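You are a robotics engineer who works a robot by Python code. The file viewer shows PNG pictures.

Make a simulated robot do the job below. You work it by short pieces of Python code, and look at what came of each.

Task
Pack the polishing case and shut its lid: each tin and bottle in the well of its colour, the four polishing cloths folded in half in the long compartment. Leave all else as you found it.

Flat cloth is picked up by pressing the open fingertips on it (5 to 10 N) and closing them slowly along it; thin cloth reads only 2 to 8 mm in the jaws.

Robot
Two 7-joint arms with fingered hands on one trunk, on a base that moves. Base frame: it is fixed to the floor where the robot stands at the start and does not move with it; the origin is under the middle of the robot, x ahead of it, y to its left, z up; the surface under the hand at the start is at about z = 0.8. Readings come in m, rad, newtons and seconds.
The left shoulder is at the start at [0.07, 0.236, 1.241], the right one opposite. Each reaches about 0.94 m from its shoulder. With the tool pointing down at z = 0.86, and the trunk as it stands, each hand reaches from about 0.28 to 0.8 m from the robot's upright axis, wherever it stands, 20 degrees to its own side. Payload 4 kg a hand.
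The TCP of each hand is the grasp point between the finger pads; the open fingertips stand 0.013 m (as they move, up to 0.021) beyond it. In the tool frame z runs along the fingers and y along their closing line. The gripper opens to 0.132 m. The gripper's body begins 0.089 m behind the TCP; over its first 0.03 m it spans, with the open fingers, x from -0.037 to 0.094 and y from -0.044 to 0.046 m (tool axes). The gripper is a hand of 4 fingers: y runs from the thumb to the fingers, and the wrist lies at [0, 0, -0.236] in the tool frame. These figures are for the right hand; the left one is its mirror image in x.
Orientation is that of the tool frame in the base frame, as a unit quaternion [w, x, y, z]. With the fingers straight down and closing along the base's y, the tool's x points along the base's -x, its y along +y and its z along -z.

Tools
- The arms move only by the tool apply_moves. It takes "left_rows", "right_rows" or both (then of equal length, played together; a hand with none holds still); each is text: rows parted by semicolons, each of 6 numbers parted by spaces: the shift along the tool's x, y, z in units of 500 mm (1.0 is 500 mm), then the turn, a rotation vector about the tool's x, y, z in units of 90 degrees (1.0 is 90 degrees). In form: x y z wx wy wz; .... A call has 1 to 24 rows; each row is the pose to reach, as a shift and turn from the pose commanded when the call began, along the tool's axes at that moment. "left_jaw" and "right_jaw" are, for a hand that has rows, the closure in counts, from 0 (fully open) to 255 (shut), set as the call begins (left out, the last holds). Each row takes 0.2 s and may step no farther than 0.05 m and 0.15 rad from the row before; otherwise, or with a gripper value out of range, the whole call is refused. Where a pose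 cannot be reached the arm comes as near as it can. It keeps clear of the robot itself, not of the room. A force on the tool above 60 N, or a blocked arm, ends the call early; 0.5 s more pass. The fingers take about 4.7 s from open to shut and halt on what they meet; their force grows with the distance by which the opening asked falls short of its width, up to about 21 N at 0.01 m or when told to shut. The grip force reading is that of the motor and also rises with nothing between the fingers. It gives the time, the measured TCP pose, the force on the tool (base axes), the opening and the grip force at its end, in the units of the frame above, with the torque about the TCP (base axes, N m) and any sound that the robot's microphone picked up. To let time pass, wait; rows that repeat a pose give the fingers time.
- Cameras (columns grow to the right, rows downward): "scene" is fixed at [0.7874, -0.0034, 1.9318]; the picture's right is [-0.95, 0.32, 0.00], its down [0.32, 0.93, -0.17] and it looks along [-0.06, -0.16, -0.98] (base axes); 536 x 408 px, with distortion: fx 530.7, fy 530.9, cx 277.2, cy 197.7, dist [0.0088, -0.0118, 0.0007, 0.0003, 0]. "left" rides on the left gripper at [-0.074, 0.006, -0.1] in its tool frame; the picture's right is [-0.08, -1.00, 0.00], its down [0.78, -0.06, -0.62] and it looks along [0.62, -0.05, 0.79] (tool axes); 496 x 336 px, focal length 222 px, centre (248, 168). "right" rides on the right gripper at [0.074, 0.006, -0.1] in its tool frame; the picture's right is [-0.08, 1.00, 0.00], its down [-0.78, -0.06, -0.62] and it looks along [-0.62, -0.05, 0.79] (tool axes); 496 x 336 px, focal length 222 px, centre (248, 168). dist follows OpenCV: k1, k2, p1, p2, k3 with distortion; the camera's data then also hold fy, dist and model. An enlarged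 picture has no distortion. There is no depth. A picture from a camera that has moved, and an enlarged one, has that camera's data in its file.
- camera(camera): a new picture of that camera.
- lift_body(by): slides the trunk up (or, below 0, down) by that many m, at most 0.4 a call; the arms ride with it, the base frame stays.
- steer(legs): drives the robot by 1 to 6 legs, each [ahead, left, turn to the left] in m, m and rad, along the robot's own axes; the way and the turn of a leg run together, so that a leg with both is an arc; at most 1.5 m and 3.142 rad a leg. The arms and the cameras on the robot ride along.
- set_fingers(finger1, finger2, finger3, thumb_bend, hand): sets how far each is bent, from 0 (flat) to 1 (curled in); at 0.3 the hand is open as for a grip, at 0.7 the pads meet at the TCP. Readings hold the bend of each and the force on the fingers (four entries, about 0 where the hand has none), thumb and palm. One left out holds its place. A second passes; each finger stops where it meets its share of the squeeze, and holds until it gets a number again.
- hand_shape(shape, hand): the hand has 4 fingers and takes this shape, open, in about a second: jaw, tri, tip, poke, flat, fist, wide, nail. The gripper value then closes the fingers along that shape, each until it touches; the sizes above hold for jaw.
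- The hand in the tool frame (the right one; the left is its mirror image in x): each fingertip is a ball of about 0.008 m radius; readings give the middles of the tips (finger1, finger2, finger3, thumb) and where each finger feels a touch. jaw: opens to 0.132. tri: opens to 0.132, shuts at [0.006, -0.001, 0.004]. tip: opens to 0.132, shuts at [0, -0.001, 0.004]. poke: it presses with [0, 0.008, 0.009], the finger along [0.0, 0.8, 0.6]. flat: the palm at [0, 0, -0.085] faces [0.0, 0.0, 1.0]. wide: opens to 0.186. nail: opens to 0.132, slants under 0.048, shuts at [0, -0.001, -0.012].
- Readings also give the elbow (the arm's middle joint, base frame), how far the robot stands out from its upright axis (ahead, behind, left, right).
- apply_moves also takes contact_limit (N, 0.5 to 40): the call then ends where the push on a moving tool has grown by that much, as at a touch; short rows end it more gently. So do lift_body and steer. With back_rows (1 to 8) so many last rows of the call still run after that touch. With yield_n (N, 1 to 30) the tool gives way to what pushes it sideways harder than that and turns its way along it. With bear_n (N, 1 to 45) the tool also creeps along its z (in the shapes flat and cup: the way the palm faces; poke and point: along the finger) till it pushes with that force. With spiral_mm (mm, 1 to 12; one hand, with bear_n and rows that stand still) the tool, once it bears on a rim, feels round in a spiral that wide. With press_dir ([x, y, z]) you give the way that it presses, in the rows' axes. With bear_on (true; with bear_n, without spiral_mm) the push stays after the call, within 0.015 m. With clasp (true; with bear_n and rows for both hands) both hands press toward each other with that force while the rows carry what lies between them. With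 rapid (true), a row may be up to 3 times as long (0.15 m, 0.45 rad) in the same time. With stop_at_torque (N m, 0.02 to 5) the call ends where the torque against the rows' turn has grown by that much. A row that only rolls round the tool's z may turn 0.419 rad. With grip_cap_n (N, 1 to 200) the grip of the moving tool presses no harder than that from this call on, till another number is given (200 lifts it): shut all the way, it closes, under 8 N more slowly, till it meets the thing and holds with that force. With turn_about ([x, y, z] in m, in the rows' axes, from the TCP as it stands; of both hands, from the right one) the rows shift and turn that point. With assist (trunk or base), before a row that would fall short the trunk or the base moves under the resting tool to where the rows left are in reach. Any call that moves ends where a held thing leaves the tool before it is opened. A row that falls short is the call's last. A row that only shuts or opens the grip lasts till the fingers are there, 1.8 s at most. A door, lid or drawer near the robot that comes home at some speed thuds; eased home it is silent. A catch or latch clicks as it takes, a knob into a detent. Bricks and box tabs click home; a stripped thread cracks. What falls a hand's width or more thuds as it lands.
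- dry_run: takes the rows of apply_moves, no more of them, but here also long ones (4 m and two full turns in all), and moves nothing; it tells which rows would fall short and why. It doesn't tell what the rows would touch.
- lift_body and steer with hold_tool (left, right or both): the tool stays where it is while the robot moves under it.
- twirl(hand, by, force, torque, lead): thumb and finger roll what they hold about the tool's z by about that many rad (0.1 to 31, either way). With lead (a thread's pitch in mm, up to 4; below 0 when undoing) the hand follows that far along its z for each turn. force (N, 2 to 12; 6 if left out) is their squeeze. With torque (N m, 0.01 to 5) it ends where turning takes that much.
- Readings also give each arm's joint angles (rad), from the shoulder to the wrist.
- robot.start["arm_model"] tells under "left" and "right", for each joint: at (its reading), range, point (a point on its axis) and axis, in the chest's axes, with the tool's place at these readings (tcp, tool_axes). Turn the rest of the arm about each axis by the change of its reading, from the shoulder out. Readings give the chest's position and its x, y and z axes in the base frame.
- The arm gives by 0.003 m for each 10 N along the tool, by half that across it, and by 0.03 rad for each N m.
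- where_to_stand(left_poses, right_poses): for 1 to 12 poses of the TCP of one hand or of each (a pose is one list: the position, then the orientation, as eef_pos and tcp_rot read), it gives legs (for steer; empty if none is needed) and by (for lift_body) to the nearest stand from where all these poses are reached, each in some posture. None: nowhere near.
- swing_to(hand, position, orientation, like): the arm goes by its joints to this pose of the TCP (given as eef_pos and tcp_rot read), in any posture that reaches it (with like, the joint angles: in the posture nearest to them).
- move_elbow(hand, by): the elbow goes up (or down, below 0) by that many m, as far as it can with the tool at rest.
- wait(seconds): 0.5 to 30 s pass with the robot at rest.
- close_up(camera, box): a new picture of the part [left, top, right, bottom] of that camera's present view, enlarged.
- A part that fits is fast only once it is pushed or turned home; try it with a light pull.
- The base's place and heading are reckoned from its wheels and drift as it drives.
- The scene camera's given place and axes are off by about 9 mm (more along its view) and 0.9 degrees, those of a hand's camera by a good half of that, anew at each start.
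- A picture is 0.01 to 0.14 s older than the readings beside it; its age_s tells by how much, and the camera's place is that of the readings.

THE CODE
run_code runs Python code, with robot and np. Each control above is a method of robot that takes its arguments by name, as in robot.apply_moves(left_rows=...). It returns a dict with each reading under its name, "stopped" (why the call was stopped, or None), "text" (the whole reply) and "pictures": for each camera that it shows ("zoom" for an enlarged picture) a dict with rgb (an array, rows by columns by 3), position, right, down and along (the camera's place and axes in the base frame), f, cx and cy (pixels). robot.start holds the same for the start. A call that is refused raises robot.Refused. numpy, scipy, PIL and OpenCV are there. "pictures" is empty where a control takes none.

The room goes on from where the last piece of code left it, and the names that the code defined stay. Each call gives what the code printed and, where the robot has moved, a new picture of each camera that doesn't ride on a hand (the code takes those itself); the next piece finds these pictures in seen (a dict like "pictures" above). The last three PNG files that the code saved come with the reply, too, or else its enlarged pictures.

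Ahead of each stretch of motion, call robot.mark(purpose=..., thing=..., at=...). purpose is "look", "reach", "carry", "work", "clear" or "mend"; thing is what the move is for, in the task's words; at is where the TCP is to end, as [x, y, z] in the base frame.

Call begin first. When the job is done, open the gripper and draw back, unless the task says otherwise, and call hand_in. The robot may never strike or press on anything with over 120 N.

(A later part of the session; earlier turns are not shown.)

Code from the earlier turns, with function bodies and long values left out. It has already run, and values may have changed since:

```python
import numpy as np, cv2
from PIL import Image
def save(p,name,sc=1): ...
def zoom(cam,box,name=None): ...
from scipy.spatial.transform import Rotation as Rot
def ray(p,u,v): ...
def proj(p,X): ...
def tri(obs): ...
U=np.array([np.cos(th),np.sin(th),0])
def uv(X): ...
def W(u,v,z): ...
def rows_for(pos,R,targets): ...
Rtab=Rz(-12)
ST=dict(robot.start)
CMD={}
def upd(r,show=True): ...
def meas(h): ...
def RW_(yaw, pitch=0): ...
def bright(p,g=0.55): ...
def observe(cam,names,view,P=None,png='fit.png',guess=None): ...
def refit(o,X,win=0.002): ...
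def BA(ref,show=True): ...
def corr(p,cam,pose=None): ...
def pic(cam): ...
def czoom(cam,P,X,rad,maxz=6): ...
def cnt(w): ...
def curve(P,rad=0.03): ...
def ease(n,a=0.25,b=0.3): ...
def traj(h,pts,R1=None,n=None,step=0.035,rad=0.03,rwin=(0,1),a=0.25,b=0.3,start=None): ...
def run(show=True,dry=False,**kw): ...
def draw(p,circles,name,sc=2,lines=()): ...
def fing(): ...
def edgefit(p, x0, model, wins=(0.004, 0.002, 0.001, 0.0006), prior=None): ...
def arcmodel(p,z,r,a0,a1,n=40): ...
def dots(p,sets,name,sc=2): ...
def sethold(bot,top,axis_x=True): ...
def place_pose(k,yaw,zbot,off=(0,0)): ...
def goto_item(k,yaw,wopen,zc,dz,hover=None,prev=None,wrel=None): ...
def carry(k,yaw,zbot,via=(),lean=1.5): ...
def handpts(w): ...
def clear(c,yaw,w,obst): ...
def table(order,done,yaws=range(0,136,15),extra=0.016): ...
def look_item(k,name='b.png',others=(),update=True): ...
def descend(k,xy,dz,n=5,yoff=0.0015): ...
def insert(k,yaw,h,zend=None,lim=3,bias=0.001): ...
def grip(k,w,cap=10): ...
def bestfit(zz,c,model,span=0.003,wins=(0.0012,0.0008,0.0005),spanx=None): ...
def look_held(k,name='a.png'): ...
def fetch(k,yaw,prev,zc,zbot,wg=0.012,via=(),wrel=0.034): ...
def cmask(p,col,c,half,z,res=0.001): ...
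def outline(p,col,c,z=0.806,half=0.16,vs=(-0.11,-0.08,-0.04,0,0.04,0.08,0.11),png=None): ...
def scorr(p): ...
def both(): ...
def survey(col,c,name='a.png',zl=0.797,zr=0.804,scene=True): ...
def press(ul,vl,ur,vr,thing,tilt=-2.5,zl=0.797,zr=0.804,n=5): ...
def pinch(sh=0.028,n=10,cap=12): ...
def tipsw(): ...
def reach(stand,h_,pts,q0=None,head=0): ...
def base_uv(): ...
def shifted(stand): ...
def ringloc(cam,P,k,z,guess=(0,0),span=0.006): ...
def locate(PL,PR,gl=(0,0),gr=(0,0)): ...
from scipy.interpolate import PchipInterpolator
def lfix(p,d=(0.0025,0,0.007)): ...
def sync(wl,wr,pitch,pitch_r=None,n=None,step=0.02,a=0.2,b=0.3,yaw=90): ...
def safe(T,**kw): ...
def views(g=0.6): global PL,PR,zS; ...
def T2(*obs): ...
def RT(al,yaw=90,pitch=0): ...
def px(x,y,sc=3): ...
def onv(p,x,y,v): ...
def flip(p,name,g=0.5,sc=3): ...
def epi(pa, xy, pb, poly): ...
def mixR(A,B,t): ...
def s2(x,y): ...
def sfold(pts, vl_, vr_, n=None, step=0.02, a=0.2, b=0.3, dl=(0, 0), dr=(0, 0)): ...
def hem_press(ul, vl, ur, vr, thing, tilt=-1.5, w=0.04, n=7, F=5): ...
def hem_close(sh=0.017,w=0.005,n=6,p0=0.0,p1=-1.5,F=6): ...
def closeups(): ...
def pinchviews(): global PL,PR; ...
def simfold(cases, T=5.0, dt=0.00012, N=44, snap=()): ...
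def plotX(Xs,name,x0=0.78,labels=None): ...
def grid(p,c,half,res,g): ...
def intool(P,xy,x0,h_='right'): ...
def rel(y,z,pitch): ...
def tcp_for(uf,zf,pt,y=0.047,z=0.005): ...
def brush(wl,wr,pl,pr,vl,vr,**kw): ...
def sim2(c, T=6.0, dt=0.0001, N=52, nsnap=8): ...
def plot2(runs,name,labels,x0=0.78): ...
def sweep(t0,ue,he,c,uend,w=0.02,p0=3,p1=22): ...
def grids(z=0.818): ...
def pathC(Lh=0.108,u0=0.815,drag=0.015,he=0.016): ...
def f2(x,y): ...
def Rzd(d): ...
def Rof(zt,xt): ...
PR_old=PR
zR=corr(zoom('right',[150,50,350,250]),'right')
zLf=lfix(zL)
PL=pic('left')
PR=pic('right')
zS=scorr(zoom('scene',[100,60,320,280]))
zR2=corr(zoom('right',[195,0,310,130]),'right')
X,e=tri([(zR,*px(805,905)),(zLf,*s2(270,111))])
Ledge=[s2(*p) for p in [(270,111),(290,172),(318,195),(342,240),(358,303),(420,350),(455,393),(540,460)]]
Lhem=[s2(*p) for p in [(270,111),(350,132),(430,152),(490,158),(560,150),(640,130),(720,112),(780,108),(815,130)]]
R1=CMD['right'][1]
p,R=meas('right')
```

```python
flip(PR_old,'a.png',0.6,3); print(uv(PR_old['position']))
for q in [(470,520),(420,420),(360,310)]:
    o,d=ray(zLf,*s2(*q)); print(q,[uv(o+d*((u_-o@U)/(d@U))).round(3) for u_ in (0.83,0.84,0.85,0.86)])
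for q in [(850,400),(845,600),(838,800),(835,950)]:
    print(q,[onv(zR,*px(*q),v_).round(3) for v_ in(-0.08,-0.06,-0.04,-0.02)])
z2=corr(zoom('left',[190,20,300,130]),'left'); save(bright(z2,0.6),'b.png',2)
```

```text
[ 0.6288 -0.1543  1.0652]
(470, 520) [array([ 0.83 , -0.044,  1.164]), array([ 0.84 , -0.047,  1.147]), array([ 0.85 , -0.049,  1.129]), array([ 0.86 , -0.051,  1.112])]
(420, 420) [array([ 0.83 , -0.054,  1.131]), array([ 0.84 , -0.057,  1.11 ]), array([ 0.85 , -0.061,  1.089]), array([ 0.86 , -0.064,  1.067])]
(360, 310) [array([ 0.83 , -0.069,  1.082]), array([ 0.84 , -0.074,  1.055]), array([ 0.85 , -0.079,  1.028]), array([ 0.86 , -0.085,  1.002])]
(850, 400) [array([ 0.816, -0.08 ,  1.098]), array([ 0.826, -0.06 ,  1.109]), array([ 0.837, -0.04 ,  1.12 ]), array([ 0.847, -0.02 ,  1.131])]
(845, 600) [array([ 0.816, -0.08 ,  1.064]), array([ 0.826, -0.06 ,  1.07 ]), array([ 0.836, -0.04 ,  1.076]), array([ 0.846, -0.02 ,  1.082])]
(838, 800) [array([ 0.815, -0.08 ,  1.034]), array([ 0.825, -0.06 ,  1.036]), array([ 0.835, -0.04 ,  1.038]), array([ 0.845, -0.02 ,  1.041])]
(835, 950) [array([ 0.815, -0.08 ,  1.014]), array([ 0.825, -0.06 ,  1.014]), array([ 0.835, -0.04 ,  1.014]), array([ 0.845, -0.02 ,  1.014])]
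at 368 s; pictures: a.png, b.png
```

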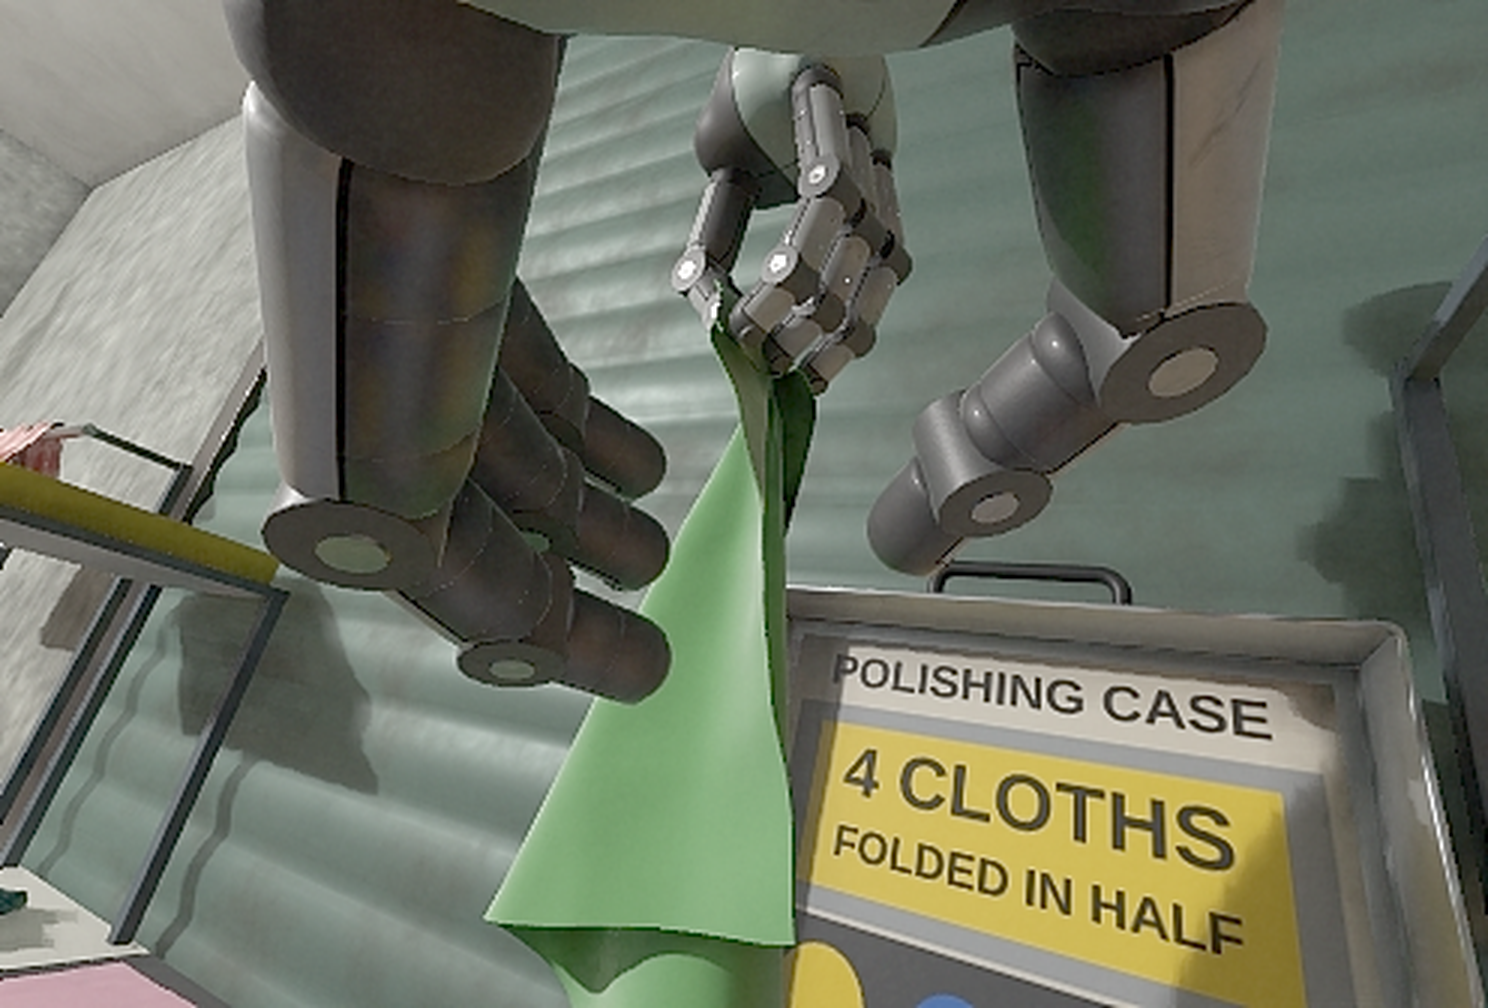

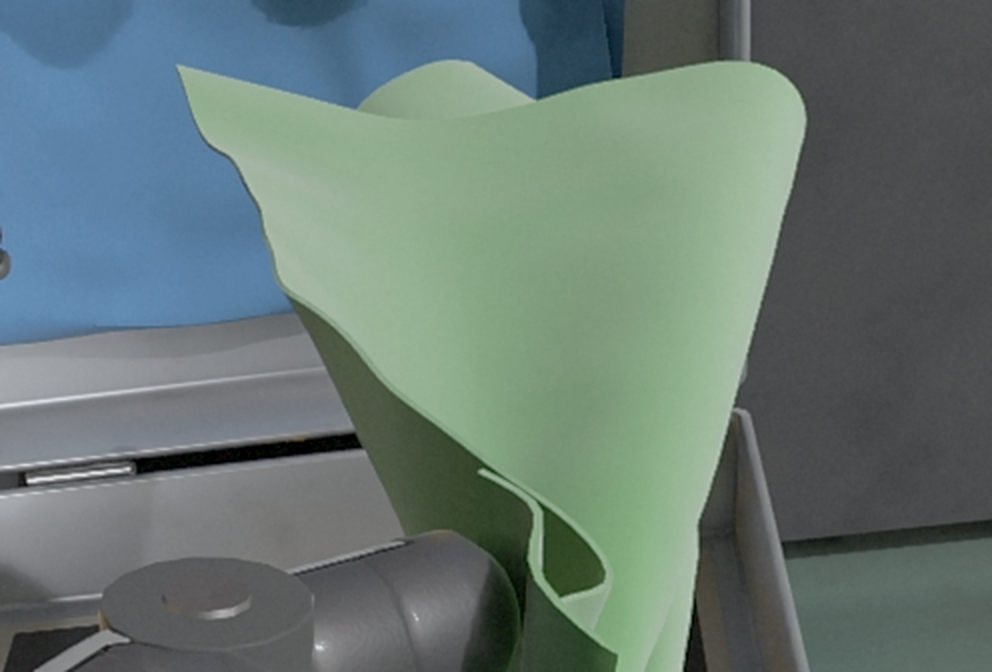

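```python
R1=CMD['right'][1]; zt=uv(R1[:,2])
Pp=np.array([0.8098,-0.083,1.051])+0.012*zt
tcp=Pp-0.0045*zt; print(tcp)
robot.mark(purpose='reach',thing='green polishing cloth',at=list(W(*tcp)))
r=safe(dict(right=traj('right',[tcp-0.025*zt,tcp],n=6,rad=0.015,a=0.2,b=0.5)),right_jaw=cnt(0.025))
tipsw()
PR=pic('right'); PL=pic('left')
zR3=corr(zoom('right',[195,95,305,205]),'right'); flip(zR3,'a.png',0.6,2)
zL3=lfix(corr(zoom('left',[180,10,300,130]),'left')); save(bright(zL3,0.6),'b.png',2)
```

```text
[ 0.8126 -0.0763  1.0494]
   left [ 0.8291 -0.0289  1.2197] F [0.3, 0.1, -0.2] w 0.0152 g 0.1 ff [0.0, 0.0, 0.0, 0.1, 0.0, 0.1]
   right [ 0.8117 -0.0766  1.0496] F [-1.4, 1.8, 1.4] w 0.0246 g 0.1 ff [0.1, 0.1, 0.0, 0.0, 0.0, 0.0]
None 369.9
left finger2 [ 0.8276 -0.0377  1.2151] thumb [ 0.8309 -0.0212  1.218 ]
right finger2 [ 0.7951 -0.0656  1.0461] thumb [ 0.8333 -0.0812  1.0518]
at 370 s; pictures: scene, a.png, b.png
```

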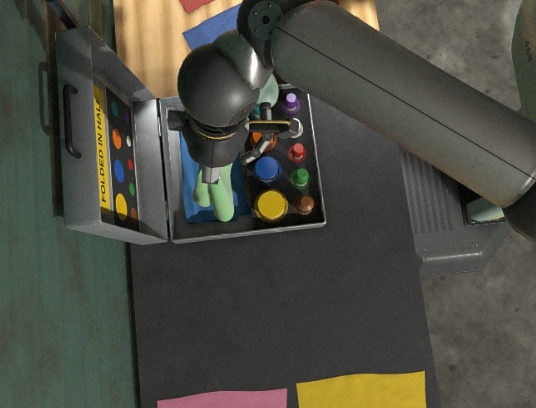

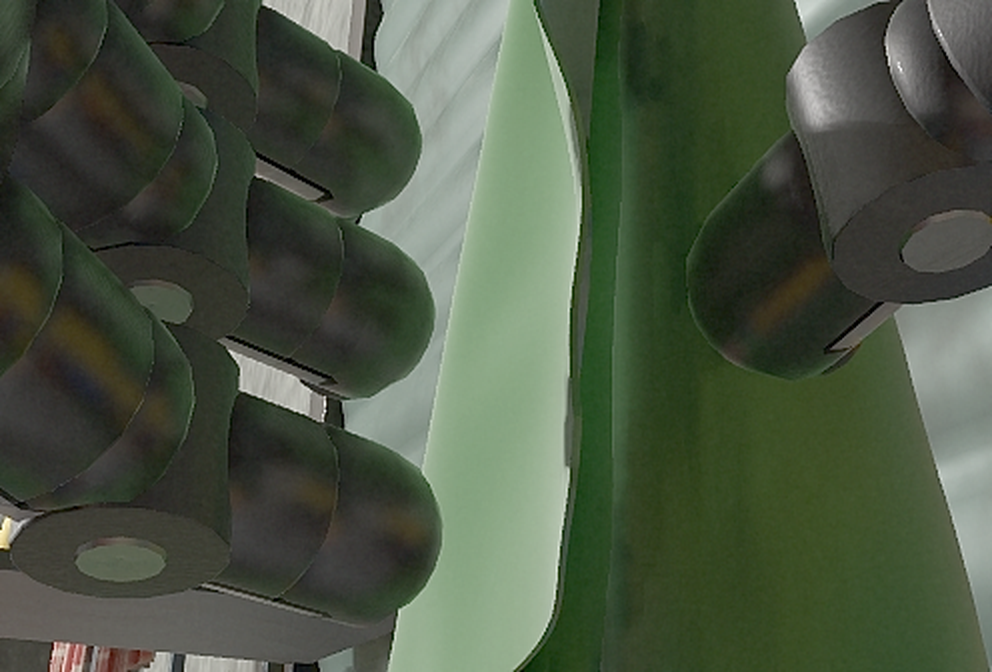

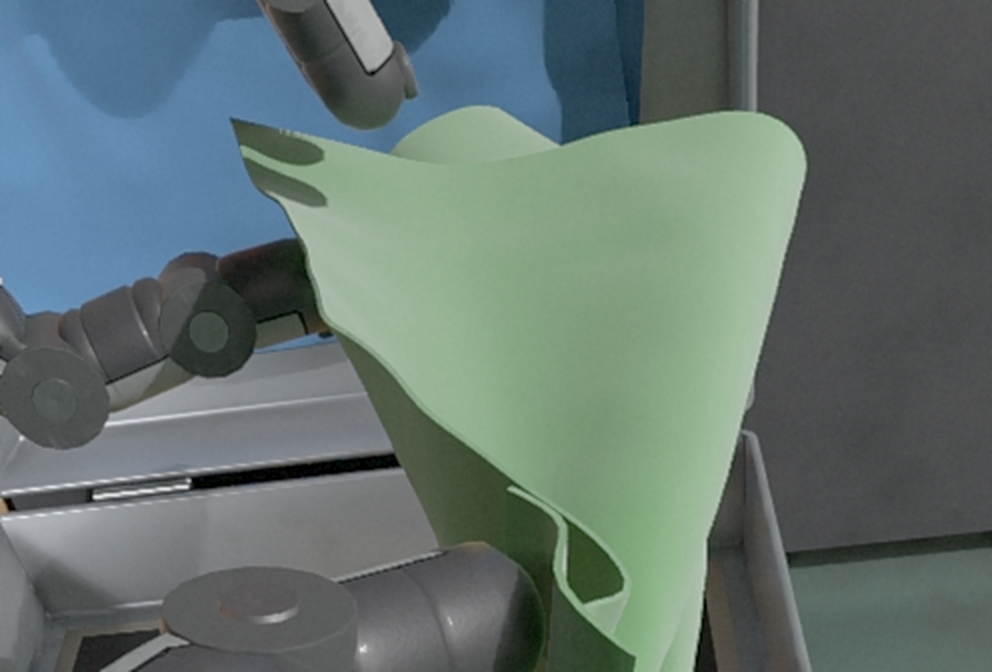

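```python
robot.mark(purpose='work',thing='green polishing cloth',at=list(CMD['right'][0]))
r=upd(robot.set_fingers(finger1=0.67,finger2=0.76,finger3=0.67,thumb_bend=0.74,hand='right'),False); both(); tipsw(); print(r['right_bend'],r['right_fingertips'])
PR=pic('right'); PL=pic('left')
zR3=corr(zoom('right',[195,95,305,205]),'right'); flip(zR3,'a.png',0.6,2)
zL3=lfix(corr(zoom('left',[180,10,300,130]),'left')); save(bright(zL3,0.6),'b.png',2)
```

```text
left [ 0.8291 -0.0289  1.2198] F [0.3, 0.1, -0.2] w 0.0152 g 0.1 ff [0.0, 0.1, 0.0, 0.1, 0.0, 0.0]
   right [ 0.8114 -0.0768  1.0498] F [-1.5, 1.7, 1.2] w 0.0169 g 0.0 ff [0.0, 0.0, 0.0, 0.1, 0.0, 0.0]
left finger2 [ 0.8276 -0.0377  1.2152] thumb [ 0.8309 -0.0212  1.2181]
right finger2 [ 0.8052 -0.0713  1.0488] thumb [ 0.8209 -0.0787  1.05  ]
[0.67, 0.71, 0.67, 0.69] [[0.0229, 0.0136, 0.0046], [-0.0005, 0.0078, 0.0028], [-0.0232, 0.0129, 0.0055], [0.0005, -0.0095, 0.0019]]
at 371 s; pictures: scene, a.png, b.png
```

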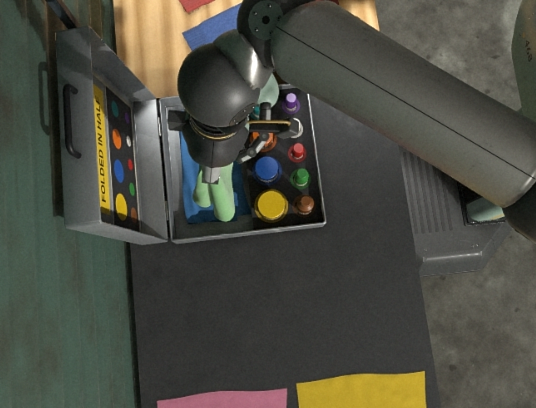

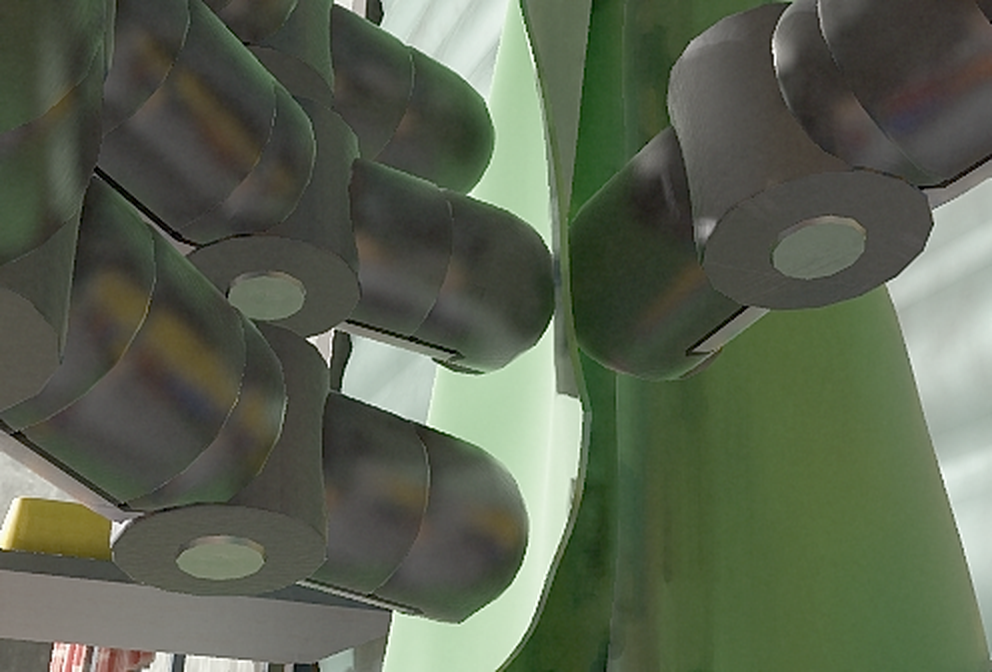

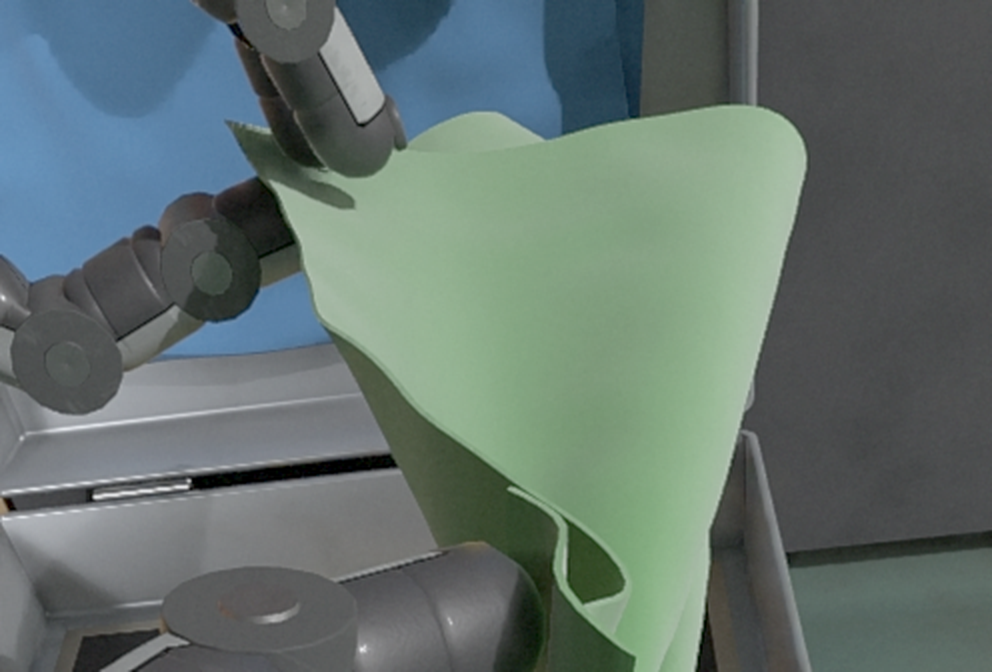

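```python
RLf=Rof((0.45,-0.87,-0.2),(0,0,1)); RRt=RW_(35,10)
pl0,RL0=CMD['left']; pr0,RR0=CMD['right']
RLm=mixR(RL0,RLf,0.45)
n=18; e=ease(n,0.2,0.3)
fr=PchipInterpolator([0,0.5,1],np.array([uv(pr0),(0.815,-0.118,1.15),(0.82,-0.10,1.25)]))
fl=PchipInterpolator([0,0.5,1],np.array([uv(pl0),(0.815,0.04,1.20),(0.79,0.012,1.13)]))
T=dict(left=[(W(*fl(t)),mixR(RL0,RLm,t)) for t in e],right=[(W(*fr(t)),mixR(RR0,RRt,t)) for t in e])
print([round(float(np.linalg.norm(a[0]-b[0])),3) for a,b in zip(T['left'],T['right'])])
print(np.degrees(np.linalg.norm(Rot.from_matrix(RR0.T@RRt).as_rotvec())))
run(dry=True,**T)
T2=dict(left=T['left'][-1:]+traj('left',[(0.77,0.05,1.12),(0.755,0.03,1.06)],RLf,start=T['left'][-1]))
print(len(T2['left']))
print(robot.dry_run(left_rows=rows_for(*CMD['left'],T['left'][::2]+T2['left']))['text'])
```

```text
[0.177, 0.174, 0.171, 0.17, 0.17, 0.171, 0.171, 0.168, 0.163, 0.158, 0.155, 0.154, 0.154, 0.157, 0.16, 0.164, 0.166, 0.167]
79.43400879240772
every row is in reach
left fingertips at the last pose, as now bent (base frame): [[0.755, -0.151, 1.113], [0.771, -0.161, 1.127], [0.783, -0.174, 1.141], [0.781, -0.147, 1.127]]
right fingertips at the last pose, as now bent (base frame): [[0.755, -0.265, 1.241], [0.778, -0.261, 1.247], [0.797, -0.247, 1.246], [0.784, -0.276, 1.249]]
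10
every row is in reach
left fingertips at the last pose, as now bent (base frame): [[0.734, -0.13, 1.036], [0.737, -0.134, 1.059], [0.737, -0.14, 1.081], [0.753, -0.127, 1.059]]
at 371 s; pictures: scene
```

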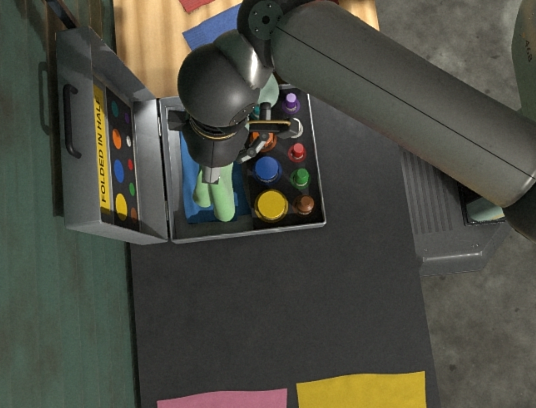

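```python
robot.mark(purpose='carry',thing='green polishing cloth',at=list(T['right'][-1][0]))
r=safe(T); print(r['left_joint angles'],r['right_joint angles'])
PL=pic('left'); PR=pic('right'); save(bright(PL,0.6),'a.png',2); save(bright(PR,0.6),'b.png',2)
```

```text
left [0.7893 0.0126 1.1303] F [0.2, 0.7, 0.6] w 0.0152 g 0.1 ff [0.0, 0.1, 0.0, 0.0, 0.0, 0.0]
   right [ 0.8191 -0.1003  1.2494] F [-1.2, 0.8, 0.3] w 0.017 g 0.0 ff [0.1, 0.1, 0.0, 0.1, 0.0, 0.0]
None 375.6
[2.375, 0.819, -2.169, 2.051, -0.714, 0.136, 0.794] [2.407, -0.211, -2.276, 0.852, -1.438, 1.018, 0.272]
at 376 s; pictures: scene, a.png, b.png
```

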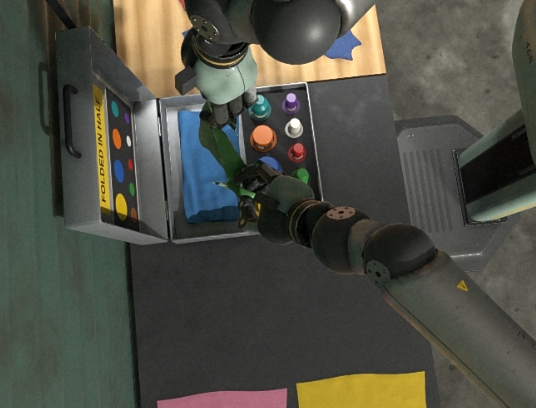

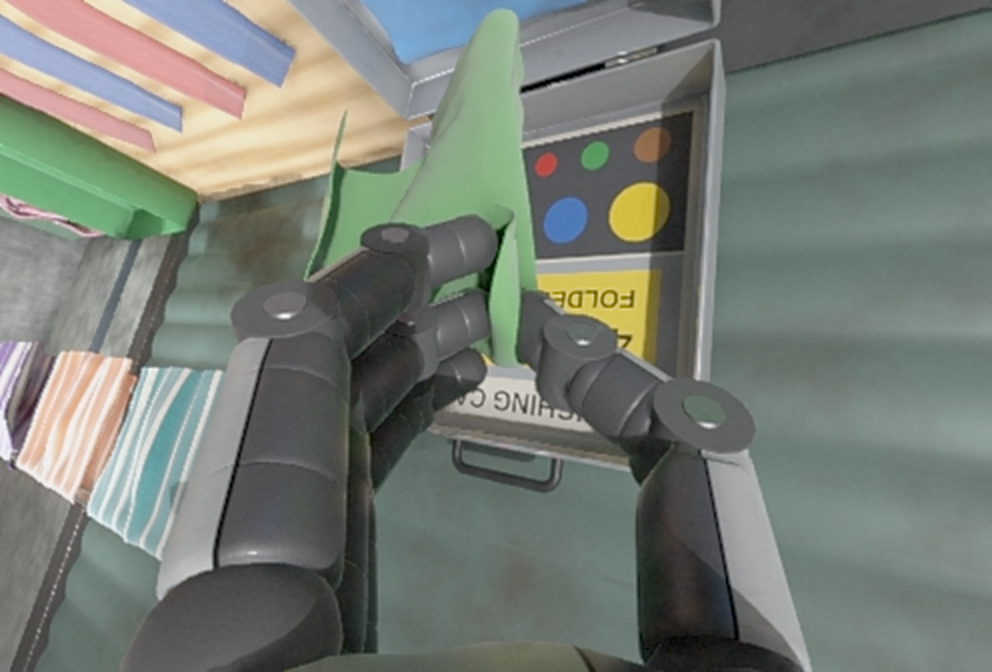

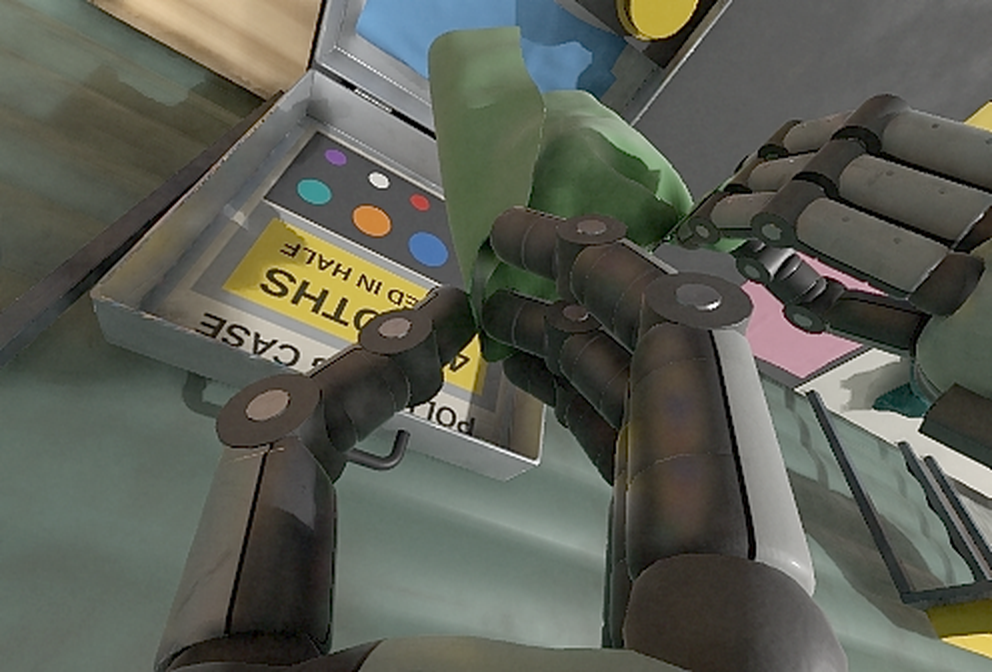

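```python
robot.mark(purpose='reach',thing='green polishing cloth',at=list(W(0.752,0.04,1.06)))
c=CMD['left']
TL=[c]*2+traj('left',[(0.765,0.05,1.145),(0.745,0.06,1.10),(0.752,0.04,1.06)],RLf,n=13,rad=0.03,rwin=(0.2,1),a=0.35,b=0.35)
r=safe(dict(left=TL),left_jaw=cnt(0.04))
PL=pic('left'); PR=pic('right'); flip(PL,'a.png',0.6,2); save(bright(PR,0.6),'b.png',2)
```

```text
left [0.7518 0.041  1.0598] F [-0.1, 0.8, 1.2] w 0.0389 g 0.0 ff [0.1, 0.1, 0.0, 0.0, 0.0, 0.1]
   right [ 0.8189 -0.0999  1.2496] F [-1.2, 0.6, 0.6] w 0.017 g 0.1 ff [0.1, 0.0, 0.0, 0.1, 0.0, 0.1]
None 380.1
at 380 s; pictures: scene, a.png, b.png
```

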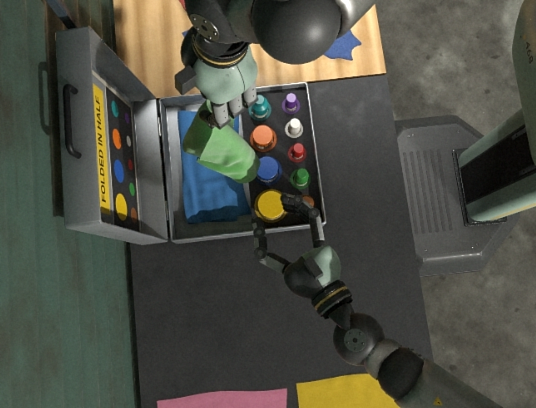

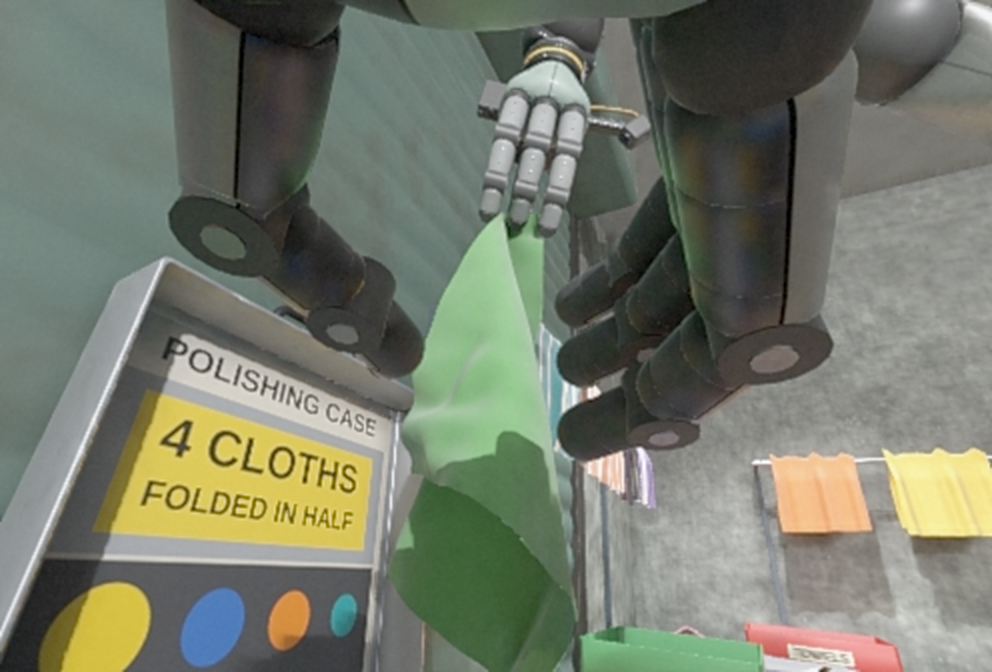

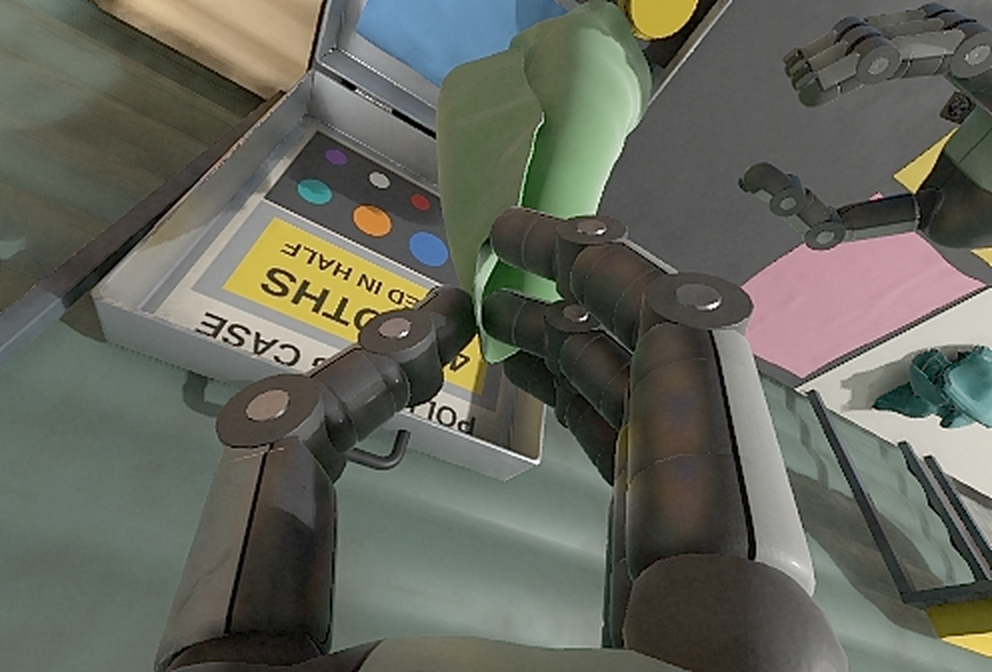

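```python
PL=pic('left'); PR=pic('right'); flip(PL,'a.png',0.6,2)
zS=scorr(zoom('scene',[165,85,285,205])); save(bright(zS,0.7),'b.png',2)
zR=corr(zoom('right',[200,0,340,130]),'right'); save(bright(zR,0.6),'c.png',2)
```

```text
at 382 s; pictures: a.png, b.png, c.png
```

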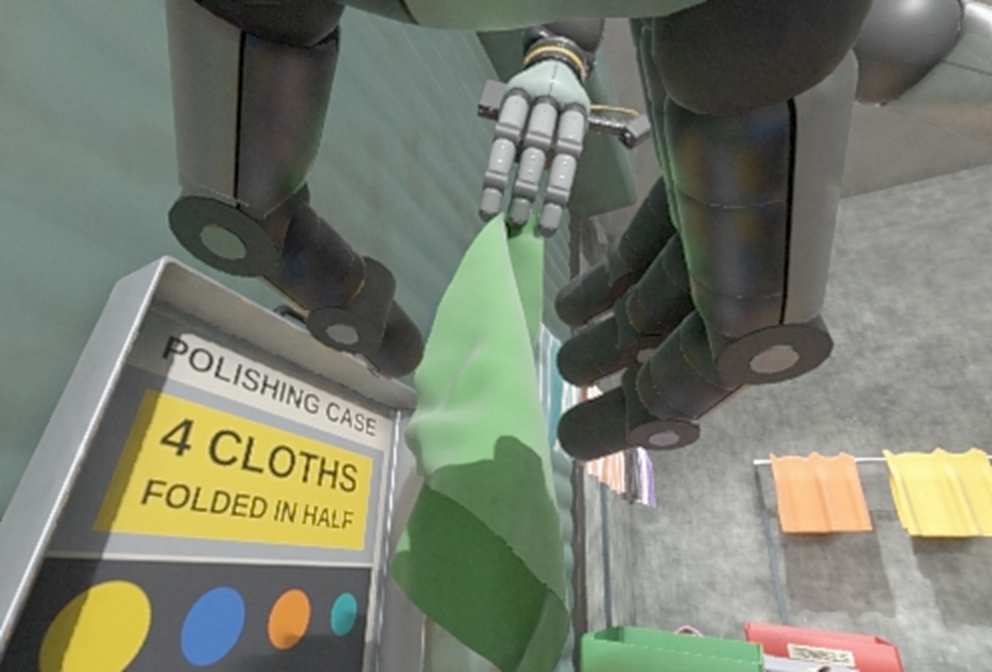

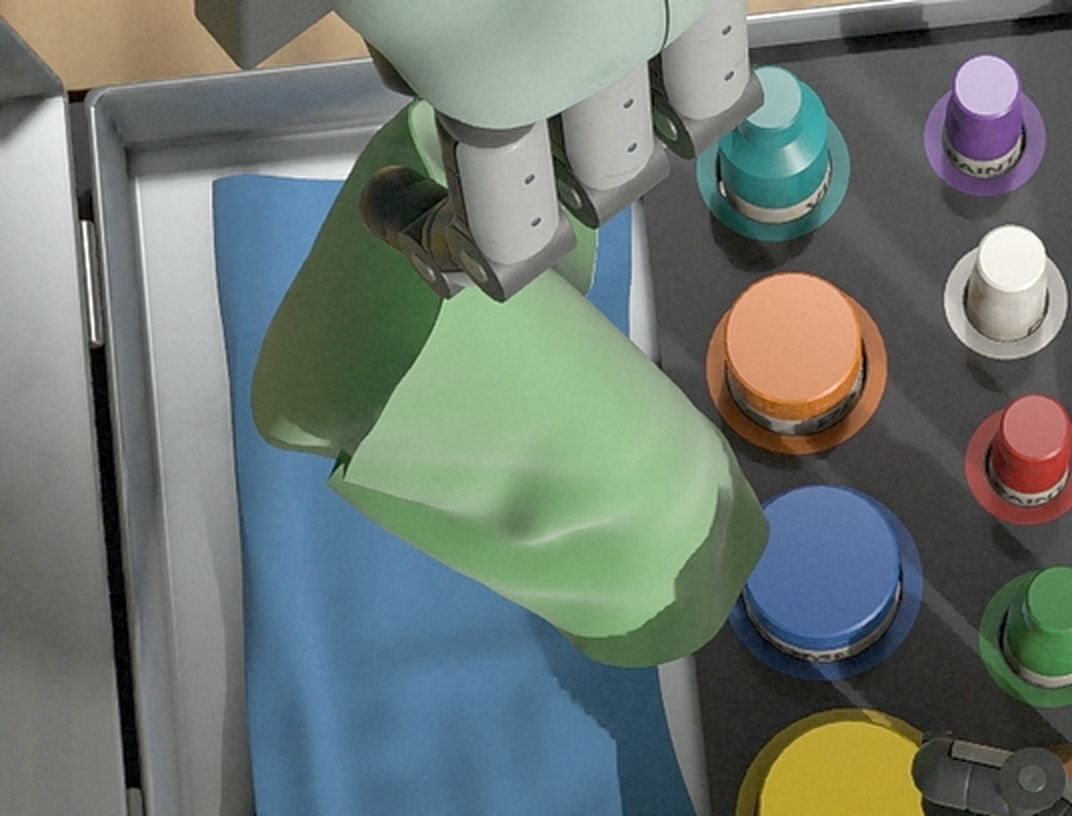

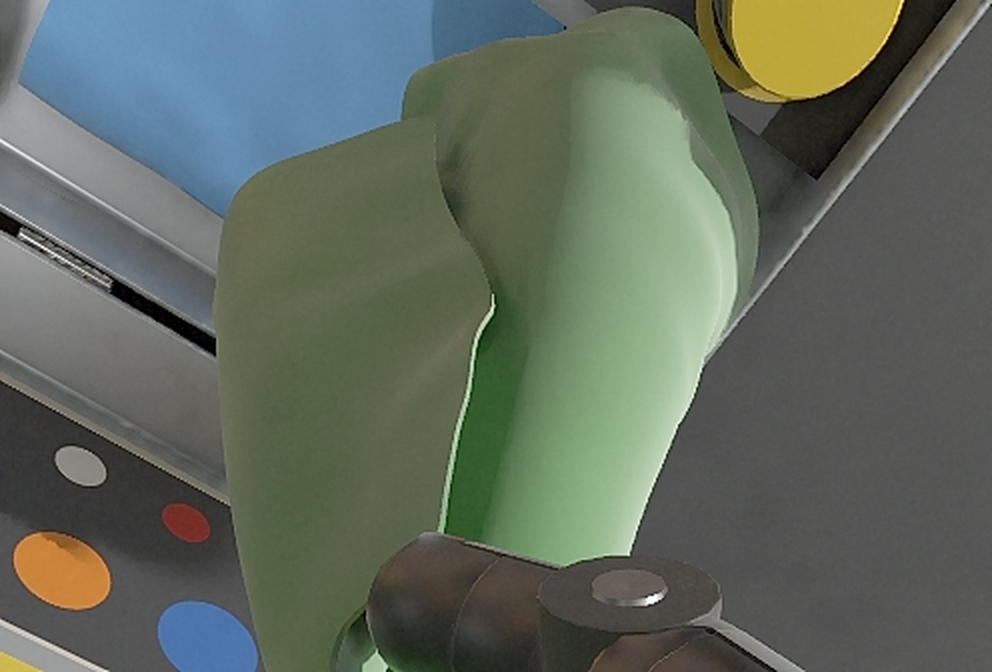

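```python
PL=pic('left'); zL=lfix(corr(zoom('left',[180,10,350,230]),'left')); print(zL['rgb'].shape)
def flipz(p,name,g=0.6,sc=3): 
    h,w=p['rgb'].shape[:2]; Image.fromarray(bright(p,g)['rgb']).rotate(180).resize((int(w*sc),int(h*sc)),Image.LANCZOS).save(name)
flipz(zL,'a.png',0.8,3)
zS=scorr(zoom('scene',[170,110,260,178])); save(bright(zS,0.8),'b.png',2)
print(robot.camera(camera='left')['clock'])
```

```text
(336, 496, 3)
Traceback (most recent call last):
  File "code181", line 6, in <module>
    print(robot.camera(camera='left')['clock'])
          ~~~~~~~~~~~~~~~~~~~~~~~~~~~^^^^^^^^^
KeyError: 'clock'
at 382 s; pictures: a.png, b.png
```

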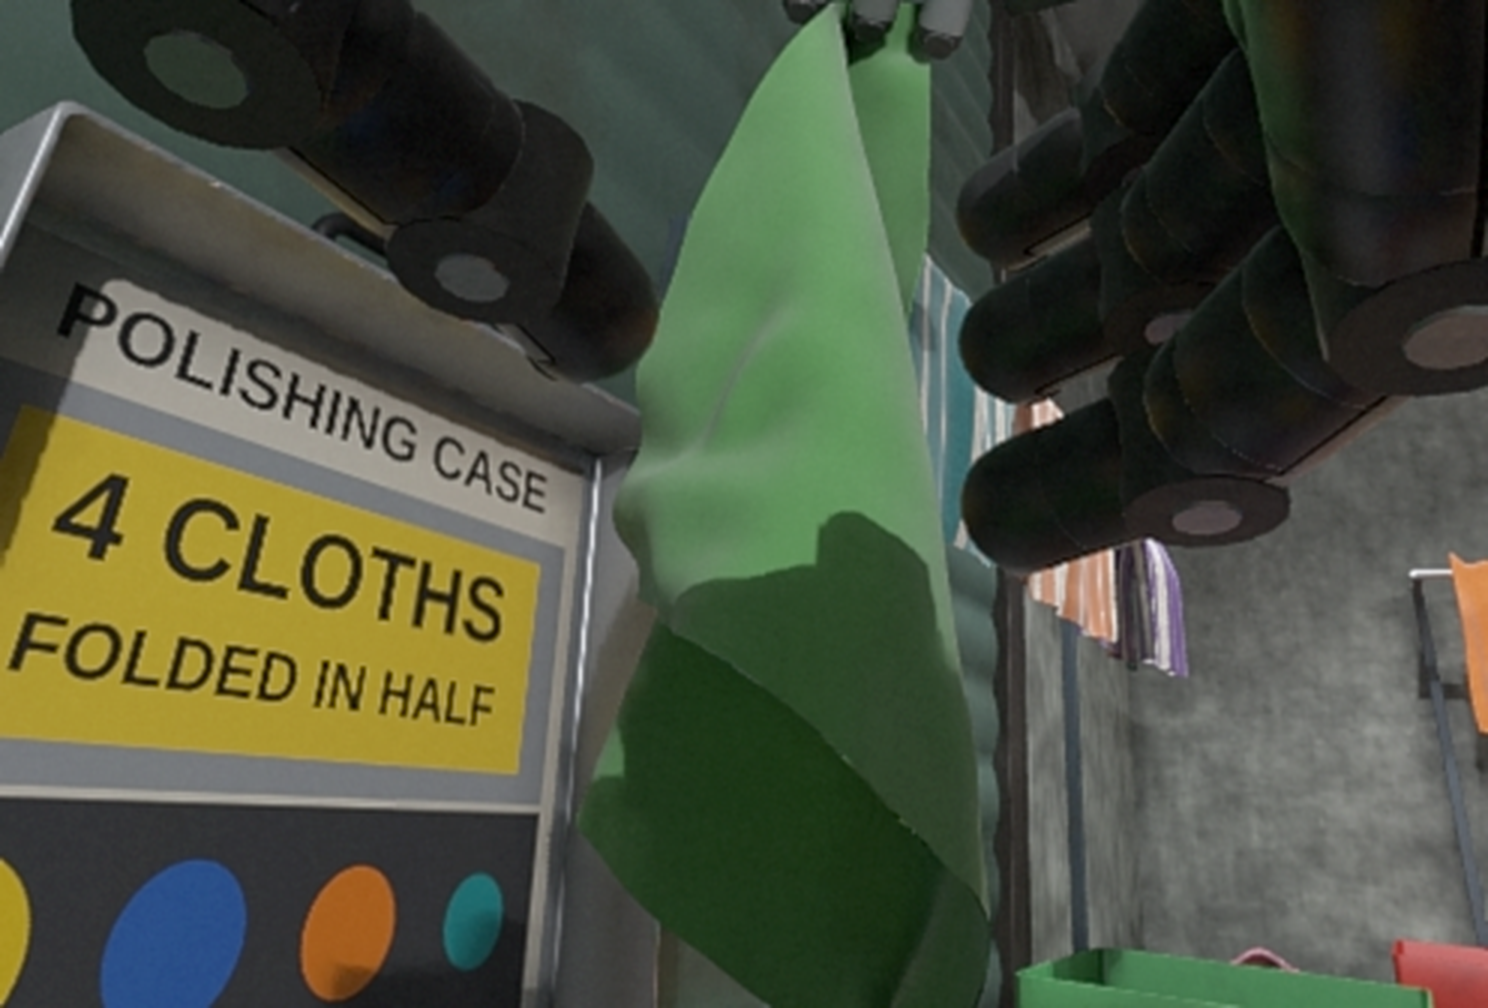

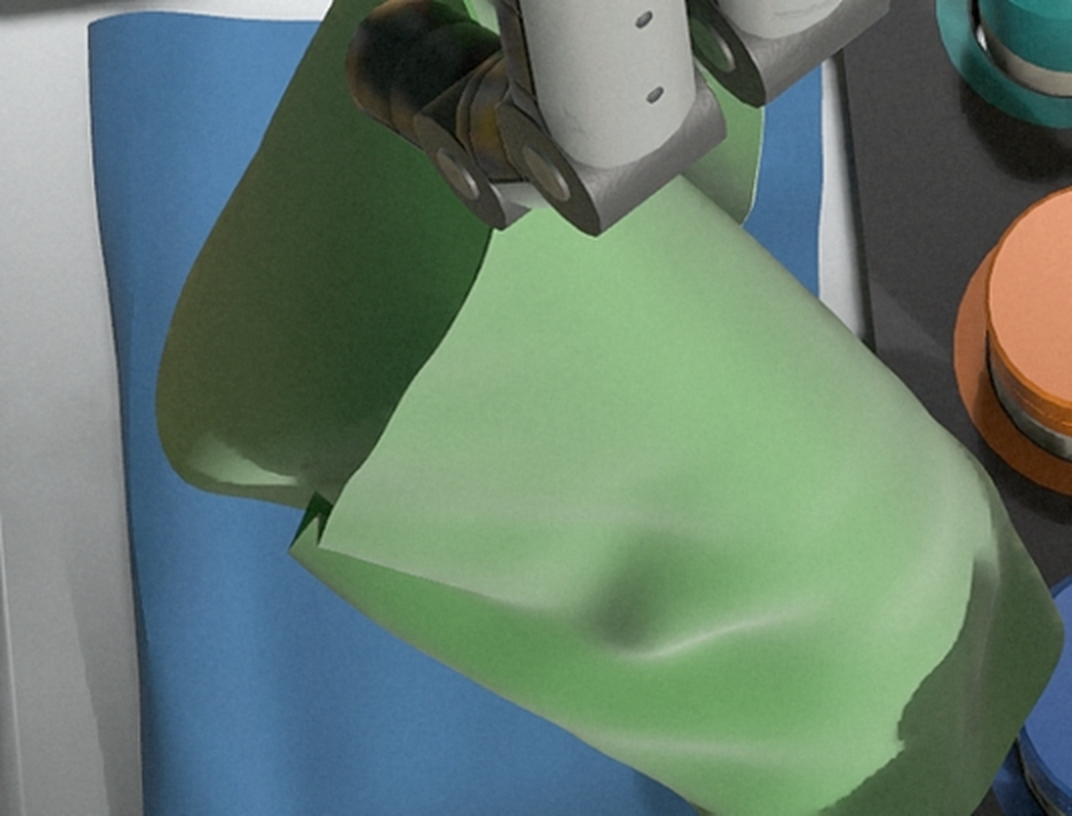

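```python
print(zS['rgb'].shape)
Ledge=[px(*p) for p in [(835,10),(760,90),(695,205),(660,310),(638,385),(640,450),(615,510),(640,570),(650,610),(700,645),(800,715),(900,810),(975,890)]]
for q in [(490,240),(450,330),(400,400),(360,470),(320,545),(290,550),(318,495),(400,640),(550,720),(690,810)]:
    print(q,epi(zS,s2(*q),zL,Ledge))
for q in [(638,385),(615,510),(650,610),(700,645),(800,715),(900,810)]:
    o,d=ray(zL,*px(*q)); pts=np.array([o+d*t for t in np.linspace(0.15,0.35,9)]); print(q,[(uv(p).round(3).tolist(),(2*proj(zS,p[None])[0]).round().tolist()) for p in pts[2:7]])
```

```text
(408, 536, 3)
(490, 240) (array([ 0.8318, -0.0695,  1.2151]), np.float64(0.0))
(450, 330) (array([ 0.8554, -0.114 ,  1.0373]), np.float64(0.0))
(400, 400) (array([ 0.8482, -0.0623,  1.178 ]), np.float64(0.0))
(360, 470) (array([ 0.8567, -0.0608,  1.1543]), np.float64(0.0))
(320, 545) (array([ 0.869 , -0.0655,  1.104 ]), np.float64(0.0))
(290, 550) (array([ 0.8768, -0.073 ,  1.0756]), np.float64(0.0))
(318, 495) (array([ 0.8742, -0.0851,  1.0594]), np.float64(0.0))
(400, 640) (array([ 0.8627, -0.0583,  1.0759]), np.float64(0.0))
(550, 720) (array([ 0.8454, -0.0509,  1.0493]), np.float64(0.0))
(690, 810) (array([ 0.8213, -0.0179,  1.1275]), np.float64(0.0))
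(638, 385) [([0.817, -0.003, 1.078], [766.0, 984.0]), ([0.832, -0.021, 1.087], [637.0, 858.0]), ([0.847, -0.039, 1.095], [506.0, 730.0]), ([0.863, -0.057, 1.103], [373.0, 600.0]), ([0.878, -0.075, 1.112], [238.0, 469.0])]
(615, 510) [([0.821, -0.008, 1.056], [744.0, 985.0]), ([0.837, -0.026, 1.061], [615.0, 862.0]), ([0.853, -0.045, 1.067], [486.0, 739.0]), ([0.869, -0.064, 1.072], [356.0, 615.0]), ([0.885, -0.082, 1.077], [225.0, 491.0])]
(650, 610) [([0.816, -0.016, 1.039], [784.0, 946.0]), ([0.831, -0.036, 1.042], [663.0, 822.0]), ([0.846, -0.055, 1.046], [542.0, 697.0]), ([0.862, -0.075, 1.049], [421.0, 573.0]), ([0.877, -0.094, 1.052], [300.0, 448.0])]
(700, 645) [([0.808, -0.023, 1.034], [834.0, 904.0]), ([0.823, -0.043, 1.036], [721.0, 775.0]), ([0.837, -0.063, 1.039], [607.0, 647.0]), ([0.851, -0.084, 1.042], [494.0, 518.0]), ([0.866, -0.104, 1.045], [380.0, 390.0])]
(800, 715) [([0.792, -0.034, 1.023], [939.0, 832.0]), ([0.805, -0.055, 1.025], [840.0, 696.0]), ([0.817, -0.077, 1.026], [741.0, 561.0]), ([0.829, -0.099, 1.028], [643.0, 427.0]), ([0.842, -0.121, 1.029], [545.0, 293.0])]
(900, 810) [([0.776, -0.042, 1.009], [1047.0, 782.0]), ([0.786, -0.065, 1.009], [963.0, 643.0]), ([0.796, -0.088, 1.009], [879.0, 505.0]), ([0.807, -0.111, 1.009], [796.0, 368.0]), ([0.817, -0.134, 1.008], [714.0, 232.0])]
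at 382 s; pictures: none, as the robot has not moved
```

```python
RLf=Rof((0.17,-0.98,-0.1),(0,0,1))
n=22; e=ease(n,0.35,0.5)
p0=uv(CMD['right'][0]); p1=np.array([0.84,-0.105,1.25])
TR=[(W(*(p0+(p1-p0)*t)),RW_(35+145*t,10)) for t in e]
TL=[CMD['left']]*8+traj('left',[(0.768,0.0,1.085)],RLf,n=14)
robot.mark(purpose='carry',thing='green polishing cloth',at=list(W(*p1)))
print(max(np.diff(np.r_[0,e]))*np.radians(145))
run(dry=True,left=TL,right=TR)
```

```text
0.2000575031930259
every row is in reach
left fingertips at the last pose, as now bent (base frame): [[0.723, -0.161, 1.061], [0.723, -0.163, 1.084], [0.723, -0.165, 1.107], [0.78, -0.164, 1.084]]
right fingertips at the last pose, as now bent (base frame): [[0.819, -0.295, 1.249], [0.798, -0.285, 1.248], [0.775, -0.285, 1.24], [0.801, -0.268, 1.248]]
at 382 s; pictures: scene
```

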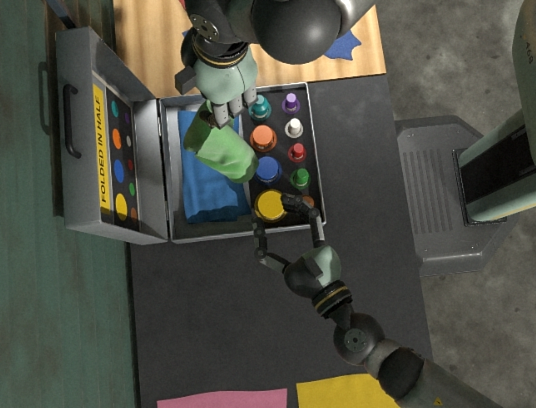

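```python
n=24; e=ease(n,0.2,0.35)
TR=[(W(*(p0+(p1-p0)*t)),RW_(35+145*t,10)) for t in e]
TL=[CMD['left']]*10+traj('left',[(0.768,0.0,1.085)],RLf,n=14)
print(max(np.diff(np.r_[0,e]))*np.radians(145))
r=safe(dict(left=TL,right=TR)); print(r['left_joint angles'],r['right_joint angles'])
```

```text
0.1454441043328612
   left [0.7676 0.0006 1.0852] F [-0.6, 1.1, 1.2] w 0.0389 g 0.0 ff [0.1, 0.1, 0.0, 0.1, 0.1, 0.1]
   right [ 0.8382 -0.1056  1.2491] F [-1.3, 0.5, 0.6] w 0.017 g 0.1 ff [0.0, 0.0, 0.0, 0.0, 0.0, 0.0]
None 387.6
[1.656, 1.1, -2.051, 1.817, 0.223, 0.684, -0.162] [2.512, -0.225, -2.548, 1.007, -0.887, 1.21, -1.864]
at 388 s; pictures: scene
```

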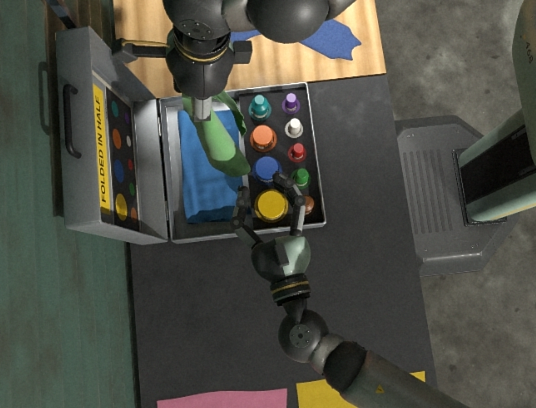

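```python
PL=pic('left'); zL=lfix(corr(zoom('left',[165,50,350,230]),'left')); flipz(zL,'a.png',0.7,3)
zS=scorr(zoom('scene',[185,105,305,205])); save(bright(zS,0.7),'b.png',2)
PR=pic('right'); save(bright(PR,0.6),'c.png',2)
```

```text
at 390 s; pictures: a.png, b.png, c.png
```

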